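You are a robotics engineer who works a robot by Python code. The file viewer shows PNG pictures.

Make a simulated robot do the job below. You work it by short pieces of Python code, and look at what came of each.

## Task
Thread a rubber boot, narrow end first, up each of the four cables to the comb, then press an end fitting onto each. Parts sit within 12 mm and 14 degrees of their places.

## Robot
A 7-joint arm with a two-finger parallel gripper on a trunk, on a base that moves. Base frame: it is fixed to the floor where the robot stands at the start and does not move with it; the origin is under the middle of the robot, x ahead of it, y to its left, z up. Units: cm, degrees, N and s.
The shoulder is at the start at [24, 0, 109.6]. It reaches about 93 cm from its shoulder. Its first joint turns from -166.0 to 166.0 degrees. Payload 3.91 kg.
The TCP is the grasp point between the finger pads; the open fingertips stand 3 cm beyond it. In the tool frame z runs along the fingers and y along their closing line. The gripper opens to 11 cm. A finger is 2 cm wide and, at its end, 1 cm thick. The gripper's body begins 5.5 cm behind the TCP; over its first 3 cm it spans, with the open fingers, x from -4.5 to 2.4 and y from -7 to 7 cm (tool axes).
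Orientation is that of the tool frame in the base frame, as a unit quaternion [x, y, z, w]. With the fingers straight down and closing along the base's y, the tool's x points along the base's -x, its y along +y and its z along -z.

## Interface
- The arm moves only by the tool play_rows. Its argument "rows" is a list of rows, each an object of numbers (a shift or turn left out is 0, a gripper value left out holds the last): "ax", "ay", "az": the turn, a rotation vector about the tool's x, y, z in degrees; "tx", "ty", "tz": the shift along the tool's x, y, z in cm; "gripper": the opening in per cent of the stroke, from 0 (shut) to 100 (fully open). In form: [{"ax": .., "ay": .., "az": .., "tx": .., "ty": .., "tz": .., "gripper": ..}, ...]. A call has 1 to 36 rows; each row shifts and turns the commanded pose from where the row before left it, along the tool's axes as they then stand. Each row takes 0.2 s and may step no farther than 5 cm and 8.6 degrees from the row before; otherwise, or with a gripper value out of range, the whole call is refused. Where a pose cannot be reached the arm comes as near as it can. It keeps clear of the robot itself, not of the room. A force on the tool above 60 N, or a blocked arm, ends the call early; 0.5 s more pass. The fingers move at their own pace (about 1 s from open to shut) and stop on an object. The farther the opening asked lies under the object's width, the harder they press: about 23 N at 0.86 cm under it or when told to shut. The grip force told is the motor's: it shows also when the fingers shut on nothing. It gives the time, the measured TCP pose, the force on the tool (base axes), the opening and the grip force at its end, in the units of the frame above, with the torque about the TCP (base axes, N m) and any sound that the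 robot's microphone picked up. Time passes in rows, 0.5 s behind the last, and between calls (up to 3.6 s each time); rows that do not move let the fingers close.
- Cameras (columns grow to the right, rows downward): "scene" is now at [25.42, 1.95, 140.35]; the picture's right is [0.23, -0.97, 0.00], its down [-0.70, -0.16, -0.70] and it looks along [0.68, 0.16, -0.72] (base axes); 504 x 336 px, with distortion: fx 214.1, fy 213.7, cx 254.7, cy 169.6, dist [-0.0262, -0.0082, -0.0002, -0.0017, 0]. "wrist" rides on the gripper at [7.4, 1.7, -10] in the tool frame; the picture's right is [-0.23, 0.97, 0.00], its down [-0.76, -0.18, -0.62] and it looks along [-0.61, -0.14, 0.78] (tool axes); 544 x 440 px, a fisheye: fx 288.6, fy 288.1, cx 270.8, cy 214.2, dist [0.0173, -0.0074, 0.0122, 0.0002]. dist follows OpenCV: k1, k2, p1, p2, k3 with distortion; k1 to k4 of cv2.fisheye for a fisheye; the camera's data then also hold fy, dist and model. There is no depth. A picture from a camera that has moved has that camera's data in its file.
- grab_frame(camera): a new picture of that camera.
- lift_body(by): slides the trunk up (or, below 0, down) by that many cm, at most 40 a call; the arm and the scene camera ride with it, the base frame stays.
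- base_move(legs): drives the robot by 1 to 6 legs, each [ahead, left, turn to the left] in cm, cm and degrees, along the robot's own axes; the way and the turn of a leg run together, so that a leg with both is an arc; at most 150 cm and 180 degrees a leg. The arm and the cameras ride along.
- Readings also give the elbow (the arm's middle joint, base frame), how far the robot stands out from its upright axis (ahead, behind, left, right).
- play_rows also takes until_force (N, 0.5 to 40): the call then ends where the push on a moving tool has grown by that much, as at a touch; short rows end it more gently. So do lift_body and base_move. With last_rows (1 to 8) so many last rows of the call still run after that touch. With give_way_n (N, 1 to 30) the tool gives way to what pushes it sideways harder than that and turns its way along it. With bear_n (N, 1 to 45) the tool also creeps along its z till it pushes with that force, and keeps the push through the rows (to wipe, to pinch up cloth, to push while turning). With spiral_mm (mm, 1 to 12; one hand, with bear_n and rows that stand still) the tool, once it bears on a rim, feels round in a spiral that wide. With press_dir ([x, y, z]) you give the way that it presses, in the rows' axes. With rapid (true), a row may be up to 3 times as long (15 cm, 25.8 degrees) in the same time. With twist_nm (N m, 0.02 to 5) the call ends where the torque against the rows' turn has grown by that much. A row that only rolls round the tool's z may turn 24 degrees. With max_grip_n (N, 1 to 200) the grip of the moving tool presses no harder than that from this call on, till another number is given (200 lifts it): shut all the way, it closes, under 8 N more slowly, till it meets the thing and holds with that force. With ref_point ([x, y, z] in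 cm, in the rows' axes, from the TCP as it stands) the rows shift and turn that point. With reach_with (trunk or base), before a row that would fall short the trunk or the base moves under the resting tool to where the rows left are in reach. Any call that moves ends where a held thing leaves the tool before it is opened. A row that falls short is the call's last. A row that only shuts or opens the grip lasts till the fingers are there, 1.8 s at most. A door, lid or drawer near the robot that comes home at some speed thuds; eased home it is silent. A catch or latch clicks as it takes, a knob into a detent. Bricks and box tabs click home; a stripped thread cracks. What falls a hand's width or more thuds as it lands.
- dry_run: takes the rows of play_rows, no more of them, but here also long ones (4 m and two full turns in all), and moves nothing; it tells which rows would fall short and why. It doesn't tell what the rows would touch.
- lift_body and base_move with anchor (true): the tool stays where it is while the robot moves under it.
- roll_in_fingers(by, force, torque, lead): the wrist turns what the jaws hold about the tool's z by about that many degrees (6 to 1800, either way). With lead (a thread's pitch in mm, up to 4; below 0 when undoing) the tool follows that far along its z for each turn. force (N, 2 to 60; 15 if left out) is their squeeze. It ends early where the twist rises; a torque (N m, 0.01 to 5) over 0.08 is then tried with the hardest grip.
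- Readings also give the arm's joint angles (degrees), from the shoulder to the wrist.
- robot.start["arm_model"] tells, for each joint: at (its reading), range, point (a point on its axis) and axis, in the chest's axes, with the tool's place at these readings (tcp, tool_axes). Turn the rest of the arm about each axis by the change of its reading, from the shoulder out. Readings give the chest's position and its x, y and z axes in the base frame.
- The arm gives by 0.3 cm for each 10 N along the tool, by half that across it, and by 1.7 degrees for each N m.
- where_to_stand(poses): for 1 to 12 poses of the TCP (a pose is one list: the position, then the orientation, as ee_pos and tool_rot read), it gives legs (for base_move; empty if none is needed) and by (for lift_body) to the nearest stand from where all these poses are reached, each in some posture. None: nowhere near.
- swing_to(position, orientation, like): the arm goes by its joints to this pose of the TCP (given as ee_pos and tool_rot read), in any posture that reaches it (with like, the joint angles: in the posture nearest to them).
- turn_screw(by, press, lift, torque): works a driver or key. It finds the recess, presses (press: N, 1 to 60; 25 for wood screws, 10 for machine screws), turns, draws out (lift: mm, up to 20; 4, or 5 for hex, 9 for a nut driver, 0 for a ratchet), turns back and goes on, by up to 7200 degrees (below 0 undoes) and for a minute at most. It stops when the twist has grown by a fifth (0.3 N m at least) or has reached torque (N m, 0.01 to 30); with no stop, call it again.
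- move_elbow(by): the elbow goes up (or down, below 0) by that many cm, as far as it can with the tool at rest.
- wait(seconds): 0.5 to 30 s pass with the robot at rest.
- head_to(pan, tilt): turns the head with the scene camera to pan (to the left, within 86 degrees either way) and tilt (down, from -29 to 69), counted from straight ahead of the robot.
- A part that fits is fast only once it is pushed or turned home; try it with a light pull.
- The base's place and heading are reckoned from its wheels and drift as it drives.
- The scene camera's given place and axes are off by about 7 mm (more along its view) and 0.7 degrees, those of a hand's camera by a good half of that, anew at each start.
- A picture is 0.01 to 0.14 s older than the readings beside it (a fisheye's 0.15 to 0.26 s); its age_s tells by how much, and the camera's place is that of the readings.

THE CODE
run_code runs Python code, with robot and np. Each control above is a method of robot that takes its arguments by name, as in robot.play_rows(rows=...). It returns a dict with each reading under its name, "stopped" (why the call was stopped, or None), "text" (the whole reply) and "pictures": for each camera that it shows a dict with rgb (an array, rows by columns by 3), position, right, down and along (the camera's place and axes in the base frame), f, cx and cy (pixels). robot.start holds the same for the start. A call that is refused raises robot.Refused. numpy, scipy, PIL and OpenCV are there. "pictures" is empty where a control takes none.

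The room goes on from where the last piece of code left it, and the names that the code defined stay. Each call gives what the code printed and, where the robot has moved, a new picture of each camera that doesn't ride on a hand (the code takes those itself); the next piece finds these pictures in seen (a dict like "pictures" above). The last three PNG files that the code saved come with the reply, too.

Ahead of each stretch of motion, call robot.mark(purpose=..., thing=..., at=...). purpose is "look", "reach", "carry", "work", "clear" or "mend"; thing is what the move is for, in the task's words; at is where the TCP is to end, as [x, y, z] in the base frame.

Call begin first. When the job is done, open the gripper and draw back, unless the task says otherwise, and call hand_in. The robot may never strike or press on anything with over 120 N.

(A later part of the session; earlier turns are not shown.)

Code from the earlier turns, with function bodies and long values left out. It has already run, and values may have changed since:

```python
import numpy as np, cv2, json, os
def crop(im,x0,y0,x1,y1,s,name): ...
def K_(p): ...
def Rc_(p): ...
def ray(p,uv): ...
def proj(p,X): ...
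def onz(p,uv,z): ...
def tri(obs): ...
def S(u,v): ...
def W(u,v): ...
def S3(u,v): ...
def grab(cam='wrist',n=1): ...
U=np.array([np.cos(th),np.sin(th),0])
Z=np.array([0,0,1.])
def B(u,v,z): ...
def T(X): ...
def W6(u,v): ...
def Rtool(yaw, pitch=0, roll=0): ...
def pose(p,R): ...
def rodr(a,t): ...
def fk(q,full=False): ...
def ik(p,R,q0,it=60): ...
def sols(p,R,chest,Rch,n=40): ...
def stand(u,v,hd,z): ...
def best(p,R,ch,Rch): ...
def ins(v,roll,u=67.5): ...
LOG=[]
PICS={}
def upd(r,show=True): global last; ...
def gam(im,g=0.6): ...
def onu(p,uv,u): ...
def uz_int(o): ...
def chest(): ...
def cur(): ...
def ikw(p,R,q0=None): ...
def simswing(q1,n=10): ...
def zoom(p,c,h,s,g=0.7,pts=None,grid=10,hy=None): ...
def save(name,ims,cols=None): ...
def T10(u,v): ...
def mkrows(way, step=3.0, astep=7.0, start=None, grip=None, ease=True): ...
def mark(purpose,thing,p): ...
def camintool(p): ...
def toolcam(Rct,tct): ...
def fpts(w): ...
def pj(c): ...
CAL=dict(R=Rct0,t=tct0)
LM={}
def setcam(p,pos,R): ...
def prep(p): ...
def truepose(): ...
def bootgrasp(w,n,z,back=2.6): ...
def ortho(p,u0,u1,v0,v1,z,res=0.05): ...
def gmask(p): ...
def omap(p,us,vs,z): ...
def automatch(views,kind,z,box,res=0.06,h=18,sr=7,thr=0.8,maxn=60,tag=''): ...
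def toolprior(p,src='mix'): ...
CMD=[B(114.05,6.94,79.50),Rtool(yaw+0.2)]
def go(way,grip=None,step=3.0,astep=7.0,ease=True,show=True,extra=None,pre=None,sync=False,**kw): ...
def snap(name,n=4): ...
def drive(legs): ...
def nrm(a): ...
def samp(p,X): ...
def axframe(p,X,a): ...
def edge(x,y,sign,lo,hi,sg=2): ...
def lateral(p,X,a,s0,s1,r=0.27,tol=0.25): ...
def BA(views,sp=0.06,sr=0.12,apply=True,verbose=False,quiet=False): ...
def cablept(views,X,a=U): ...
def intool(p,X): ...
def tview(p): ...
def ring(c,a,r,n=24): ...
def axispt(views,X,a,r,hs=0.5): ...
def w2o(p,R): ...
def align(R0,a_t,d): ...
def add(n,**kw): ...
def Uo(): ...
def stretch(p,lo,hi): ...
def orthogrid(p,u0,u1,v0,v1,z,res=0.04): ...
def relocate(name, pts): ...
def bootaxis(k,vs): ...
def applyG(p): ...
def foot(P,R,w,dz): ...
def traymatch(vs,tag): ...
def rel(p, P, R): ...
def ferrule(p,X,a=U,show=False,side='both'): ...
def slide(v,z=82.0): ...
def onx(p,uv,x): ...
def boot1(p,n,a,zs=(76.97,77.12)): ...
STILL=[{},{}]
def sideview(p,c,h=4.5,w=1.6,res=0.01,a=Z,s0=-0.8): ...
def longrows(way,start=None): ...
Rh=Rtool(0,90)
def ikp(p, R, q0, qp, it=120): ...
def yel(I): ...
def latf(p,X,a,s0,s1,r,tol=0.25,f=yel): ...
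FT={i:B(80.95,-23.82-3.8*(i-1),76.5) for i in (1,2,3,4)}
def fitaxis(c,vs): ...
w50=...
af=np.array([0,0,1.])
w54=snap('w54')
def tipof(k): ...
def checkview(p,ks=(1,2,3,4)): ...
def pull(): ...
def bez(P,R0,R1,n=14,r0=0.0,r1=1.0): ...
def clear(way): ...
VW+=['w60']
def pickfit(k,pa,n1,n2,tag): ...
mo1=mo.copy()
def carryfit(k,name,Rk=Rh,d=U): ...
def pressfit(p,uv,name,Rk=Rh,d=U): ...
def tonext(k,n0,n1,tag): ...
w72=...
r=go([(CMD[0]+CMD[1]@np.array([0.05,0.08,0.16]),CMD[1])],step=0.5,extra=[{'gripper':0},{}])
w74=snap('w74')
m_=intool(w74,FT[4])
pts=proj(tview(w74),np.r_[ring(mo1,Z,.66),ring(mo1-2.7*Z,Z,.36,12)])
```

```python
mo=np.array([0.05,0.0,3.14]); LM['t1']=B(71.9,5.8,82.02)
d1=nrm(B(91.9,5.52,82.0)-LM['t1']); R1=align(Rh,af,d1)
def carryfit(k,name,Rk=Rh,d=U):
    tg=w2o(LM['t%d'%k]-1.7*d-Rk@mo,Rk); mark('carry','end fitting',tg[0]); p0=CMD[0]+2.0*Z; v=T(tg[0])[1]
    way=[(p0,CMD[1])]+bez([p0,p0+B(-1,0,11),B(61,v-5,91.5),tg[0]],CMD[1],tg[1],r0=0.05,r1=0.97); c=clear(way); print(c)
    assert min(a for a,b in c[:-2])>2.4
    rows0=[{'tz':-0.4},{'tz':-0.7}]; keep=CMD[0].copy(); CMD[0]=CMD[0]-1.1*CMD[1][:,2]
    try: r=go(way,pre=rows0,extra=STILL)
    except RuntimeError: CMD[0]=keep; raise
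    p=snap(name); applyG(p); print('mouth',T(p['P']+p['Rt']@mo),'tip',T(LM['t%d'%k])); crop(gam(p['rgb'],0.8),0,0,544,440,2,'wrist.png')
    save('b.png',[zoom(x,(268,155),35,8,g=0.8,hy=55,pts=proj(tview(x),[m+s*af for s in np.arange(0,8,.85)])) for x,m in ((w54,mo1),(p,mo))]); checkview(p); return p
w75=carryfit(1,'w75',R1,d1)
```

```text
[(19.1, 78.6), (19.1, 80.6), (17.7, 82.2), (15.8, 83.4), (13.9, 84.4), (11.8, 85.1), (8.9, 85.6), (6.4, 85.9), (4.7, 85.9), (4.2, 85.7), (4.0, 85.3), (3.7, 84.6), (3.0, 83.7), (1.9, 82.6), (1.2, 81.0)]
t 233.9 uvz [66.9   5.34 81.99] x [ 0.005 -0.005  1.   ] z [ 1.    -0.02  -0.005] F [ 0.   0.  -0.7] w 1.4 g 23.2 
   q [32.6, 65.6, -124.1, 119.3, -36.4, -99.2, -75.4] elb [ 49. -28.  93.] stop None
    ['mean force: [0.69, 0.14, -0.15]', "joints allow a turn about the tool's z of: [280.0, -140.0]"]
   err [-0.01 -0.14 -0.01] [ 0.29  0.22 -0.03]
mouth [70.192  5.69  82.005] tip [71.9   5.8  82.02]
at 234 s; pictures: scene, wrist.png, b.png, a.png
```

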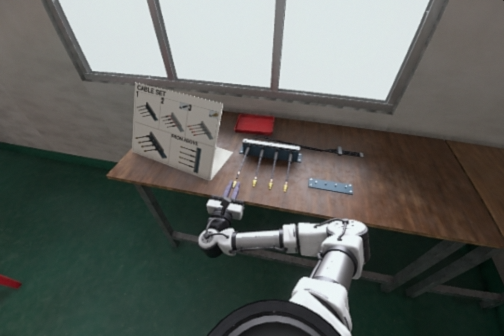

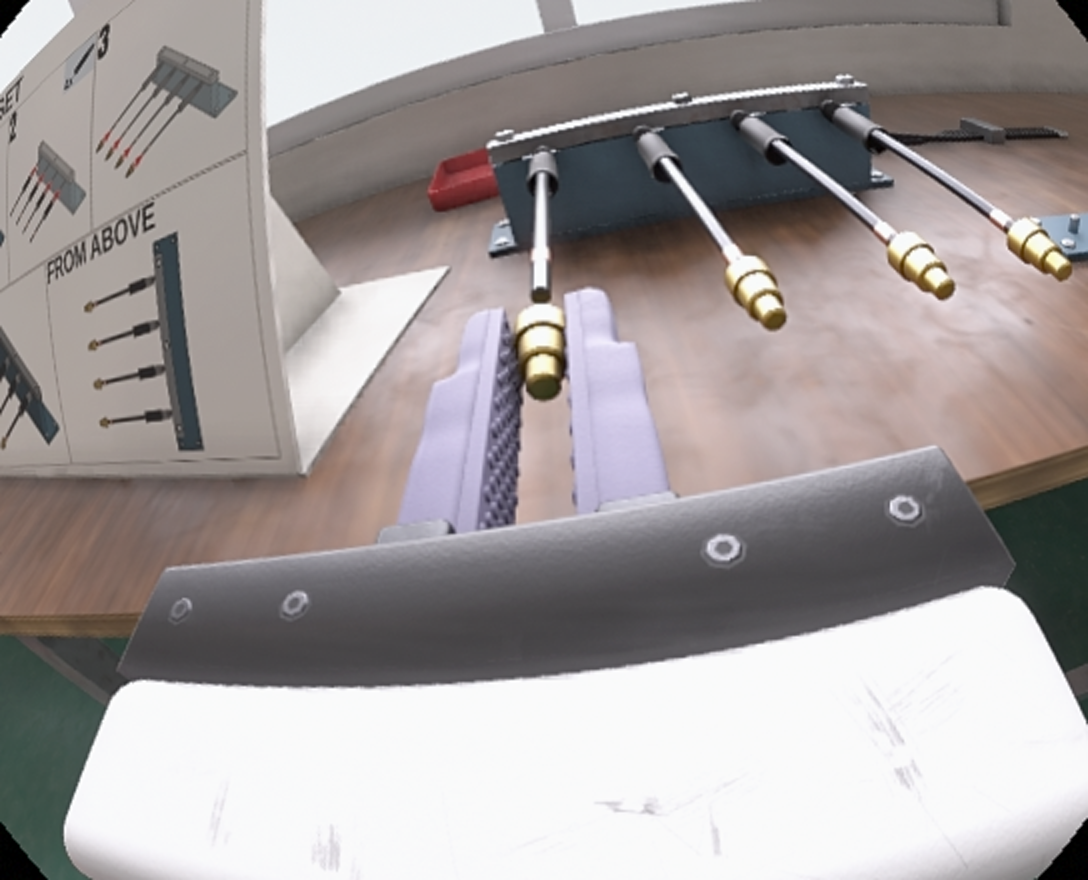

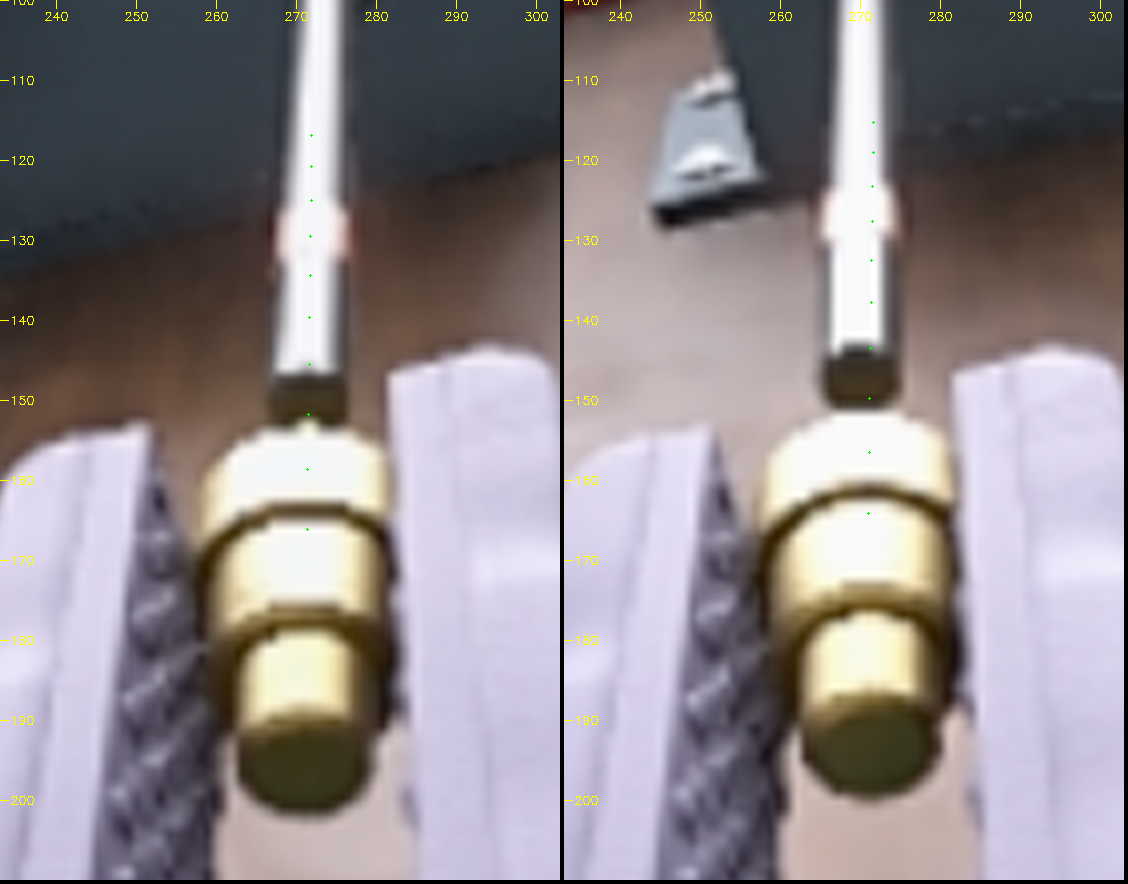

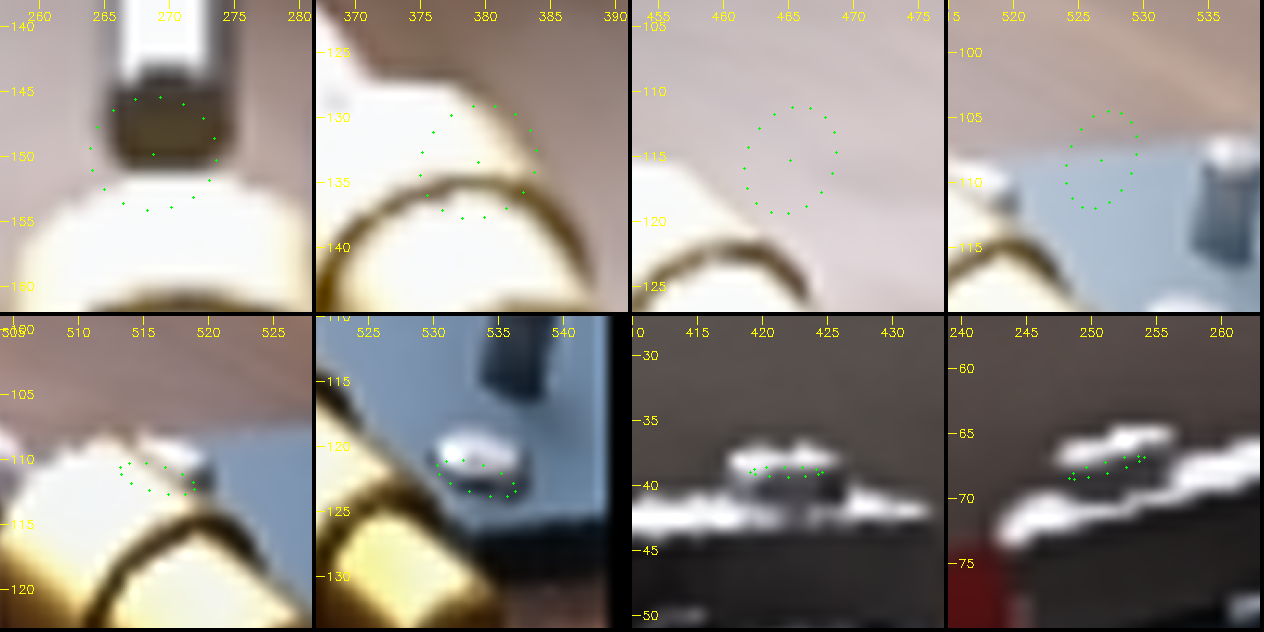

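```python
r=pressfit(w75,(270.6,148.2),'w76',R1,d1)
```

```text
tip [71.915  5.674 82.089]
t 239.7 uvz [70.41  5.42 82.1 ] x [0.003 0.001 1.   ] z [ 1.    -0.02  -0.003] F [-0.7  0.4 -1.2] w 1.4 g 23.0 
   q [32.0, 66.7, -121.3, 115.0, -34.1, -94.5, -74.6] elb [ 49. -28.  93.] stop stopped in row 26: the force on the tool changed by as much as was asked; the commanded pose now lies on the row's line, as far along as the tool got
    ["joints allow a turn about the tool's z of: [290.0, -140.0]", 'heard: snap', "stopped in row 26: the force on the tool changed by as much as was asked; the commanded pose now lies on the row's line, as far along as the tool got"]
   err [ 0.38 -0.    0.02] [ 0.31  0.33 -0.12]
mouth [73.692  5.807 82.056]
at 240 s; pictures: scene, b.png
```

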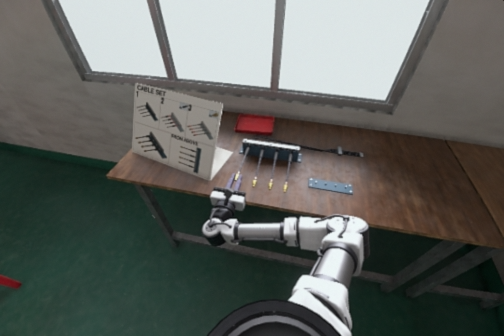

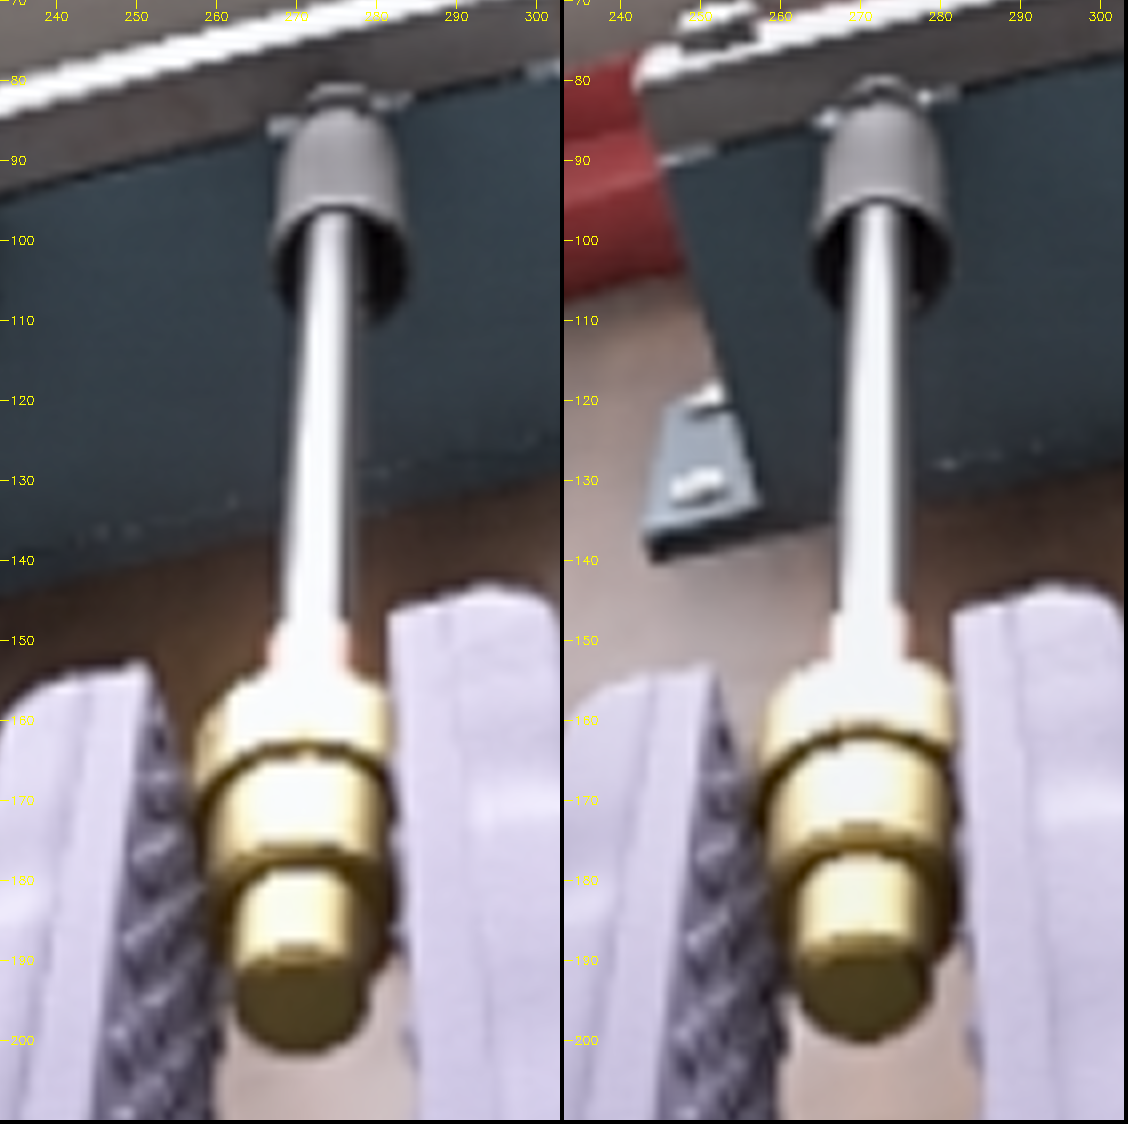

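```python
r=pull()
if r['stopped'] and 'pop' not in r['text']:
    pe=B(65,3,95); mark('clear','end fitting',pe)
    p0=CMD[0]+B(-3,0,1.2)
    way=[(p0,CMD[1])]+bez([p0,B(64.5,5,86),pe],CMD[1],Rtool(0,85),n=6)
    rows=mkrows(way,start=tuple(CMD)); print(robot.dry_run(rows=rows)['text'])
```

```text
t 241.3 uvz [70.36  5.43 82.08] x [0.003 0.002 1.   ] z [ 1.    -0.022 -0.003] F [-0.2  0.2  0.1] w 1.4 g 22.9 
   q [32.1, 66.7, -121.4, 115.0, -34.1, -94.5, -74.6] elb [ 49. -28.  94.] stop stopped in row 6: the force on the tool changed by as much as was asked; the commanded pose now lies on the row's line, as far along as the tool got
    ["joints allow a turn about the tool's z of: [290.0, -140.0]", "stopped in row 6: the force on the tool changed by as much as was asked; the commanded pose now lies on the row's line, as far along as the tool got"]
   pulled back [-0.05  0.01 -0.02]
every row is in reach
at 241 s; pictures: scene
```

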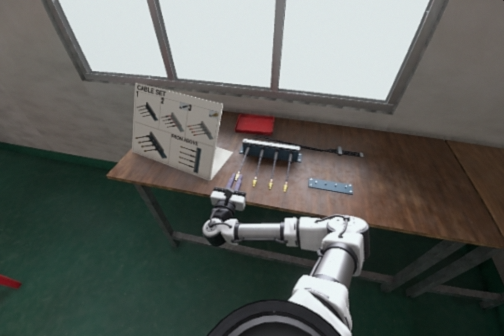

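```python
pe=B(64.5,3,92); mark('clear','end fitting',pe)
way=[(p0,CMD[1])]+bez([p0,B(64.5,5,86),pe],CMD[1],Rtool(0,84),n=6)
rows=[{'gripper':25}]+mkrows(way,step=1.7,start=tuple(CMD))
for row in rows[6:]: row['gripper']=100
rows+=[{}]
d=robot.dry_run(rows=rows); print(d['text'])
if 'every row is in reach' in d['text']:
    r=upd(robot.play_rows(rows=rows)); CMD[0],CMD[1]=way[-1]
    w77=snap('w77',8); applyG(w77); crop(gam(w77['rgb'],0.8),0,0,544,440,2,'wrist.png')
    pts=np.concatenate([ring(B(91.9-6.5,5.52-6*k,81.95),U,0.74,12) for k in range(4)])
    save('b.png',zoom(w77,proj(w77,B(87,-3.5,82)),85,7,g=0.7,hy=35,pts=proj(w77,pts)))
    s9=grab('scene',6); crop(gam(s9['rgb'],0.8),200,105,370,205,7,'a.png')
    print([(l['time'],l['heard']) for l in LOG if 'heard' in l])
```

```text
every row is in reach
t 244.1 uvz [64.45  2.99 92.06] x [ 0.103 -0.002  0.995] z [ 0.995 -0.001 -0.103] F [ 0.1 -0.4  0.4] w 10.96 g 0.0 
   q [39.5, 72.3, -114.2, 137.6, -23.1, -101.3, -86.4] elb [ 48. -33.  97.] stop None
    ["joints allow a turn about the tool's z of: [310.0, -150.0]"]
[(162.0, 'snap'), (163.3, 'pop'), (171.8, 'snap'), (194.7, 'snap'), (216.6, 'snap'), (239.7, 'snap')]
at 244 s; pictures: scene, wrist.png, b.png, a.png
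```

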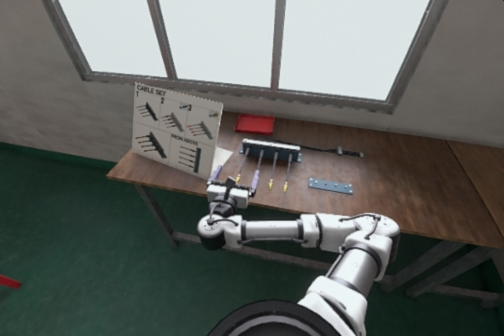

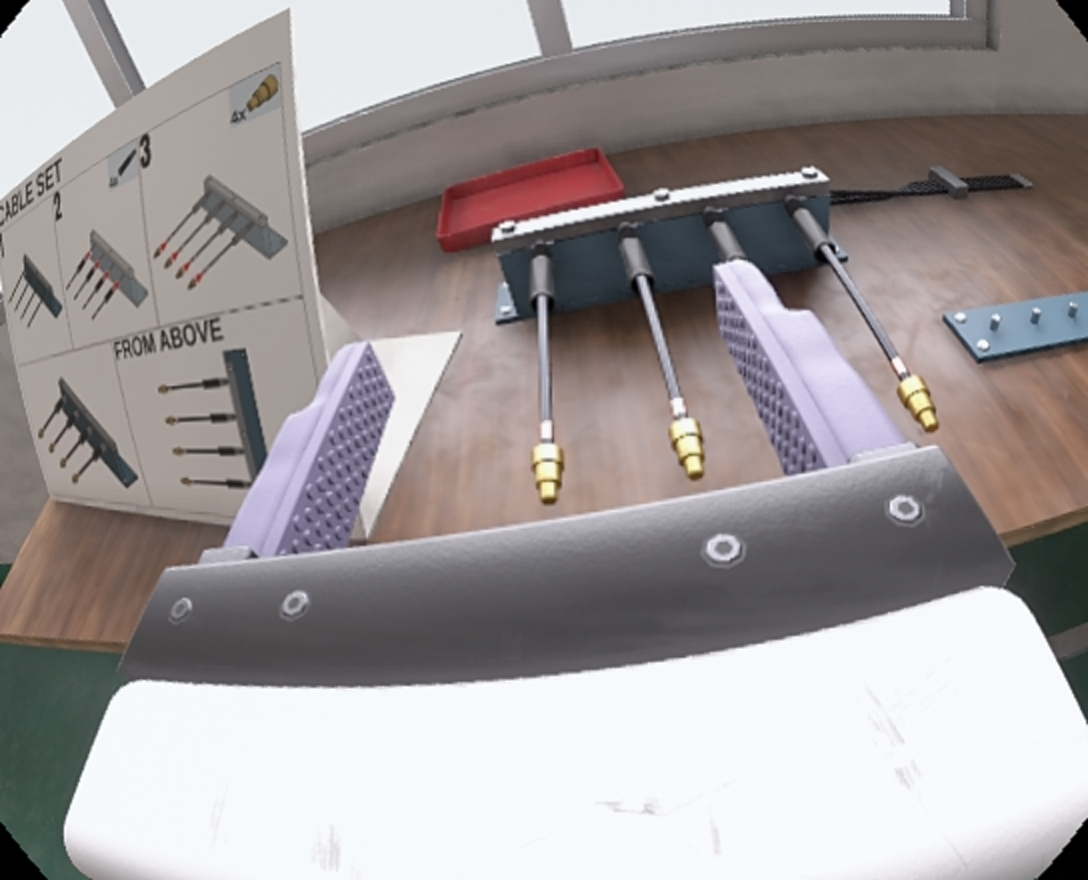

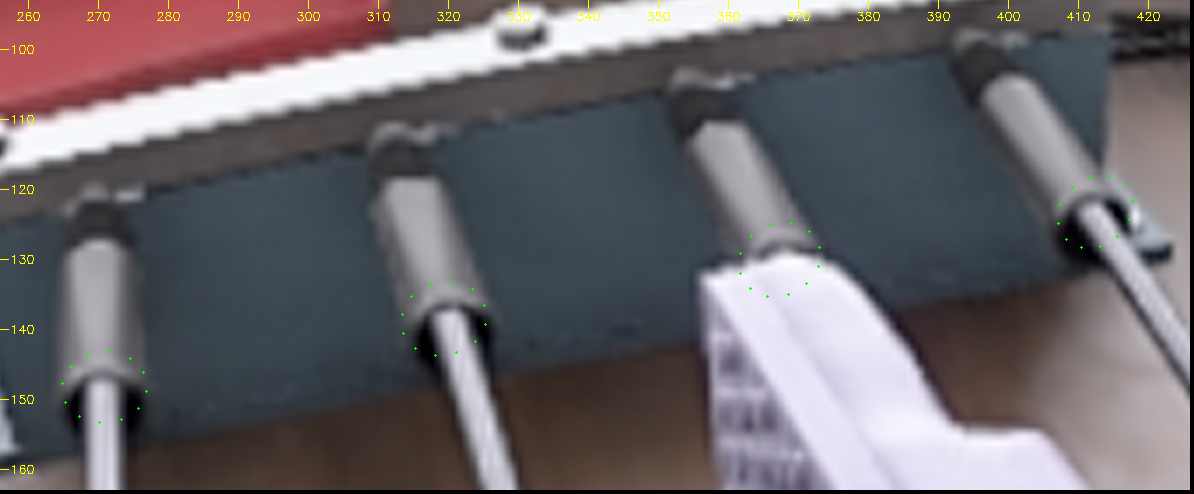

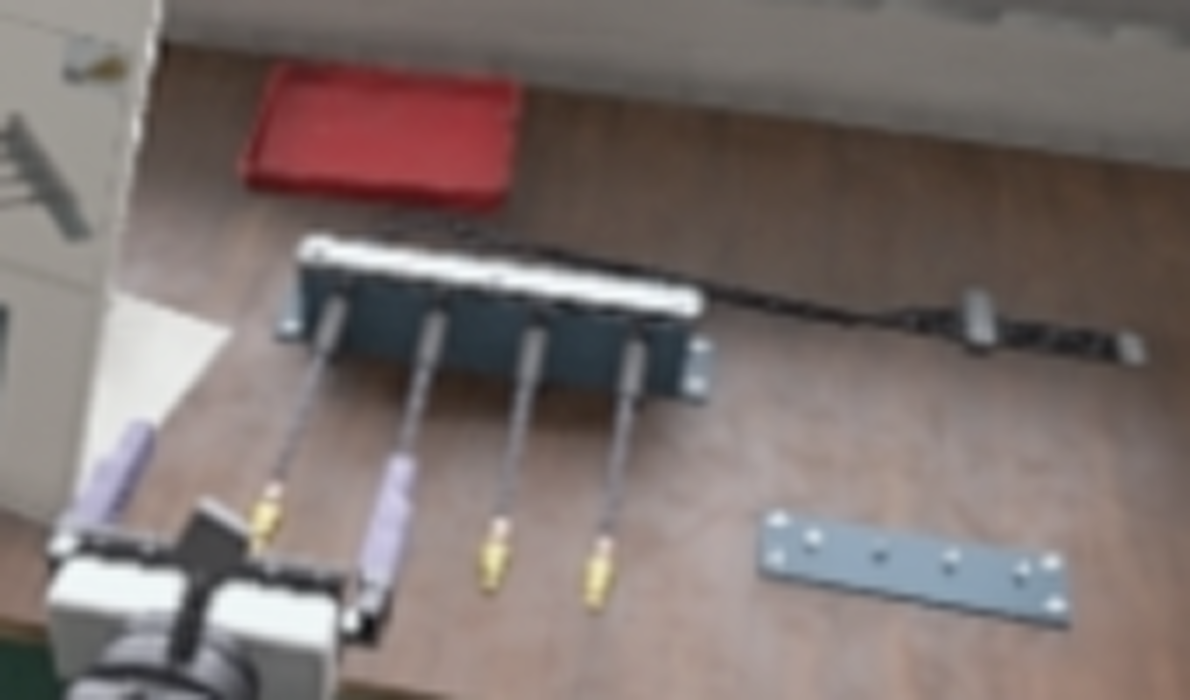

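Request:
hand_in()

```text
Handed in.
```

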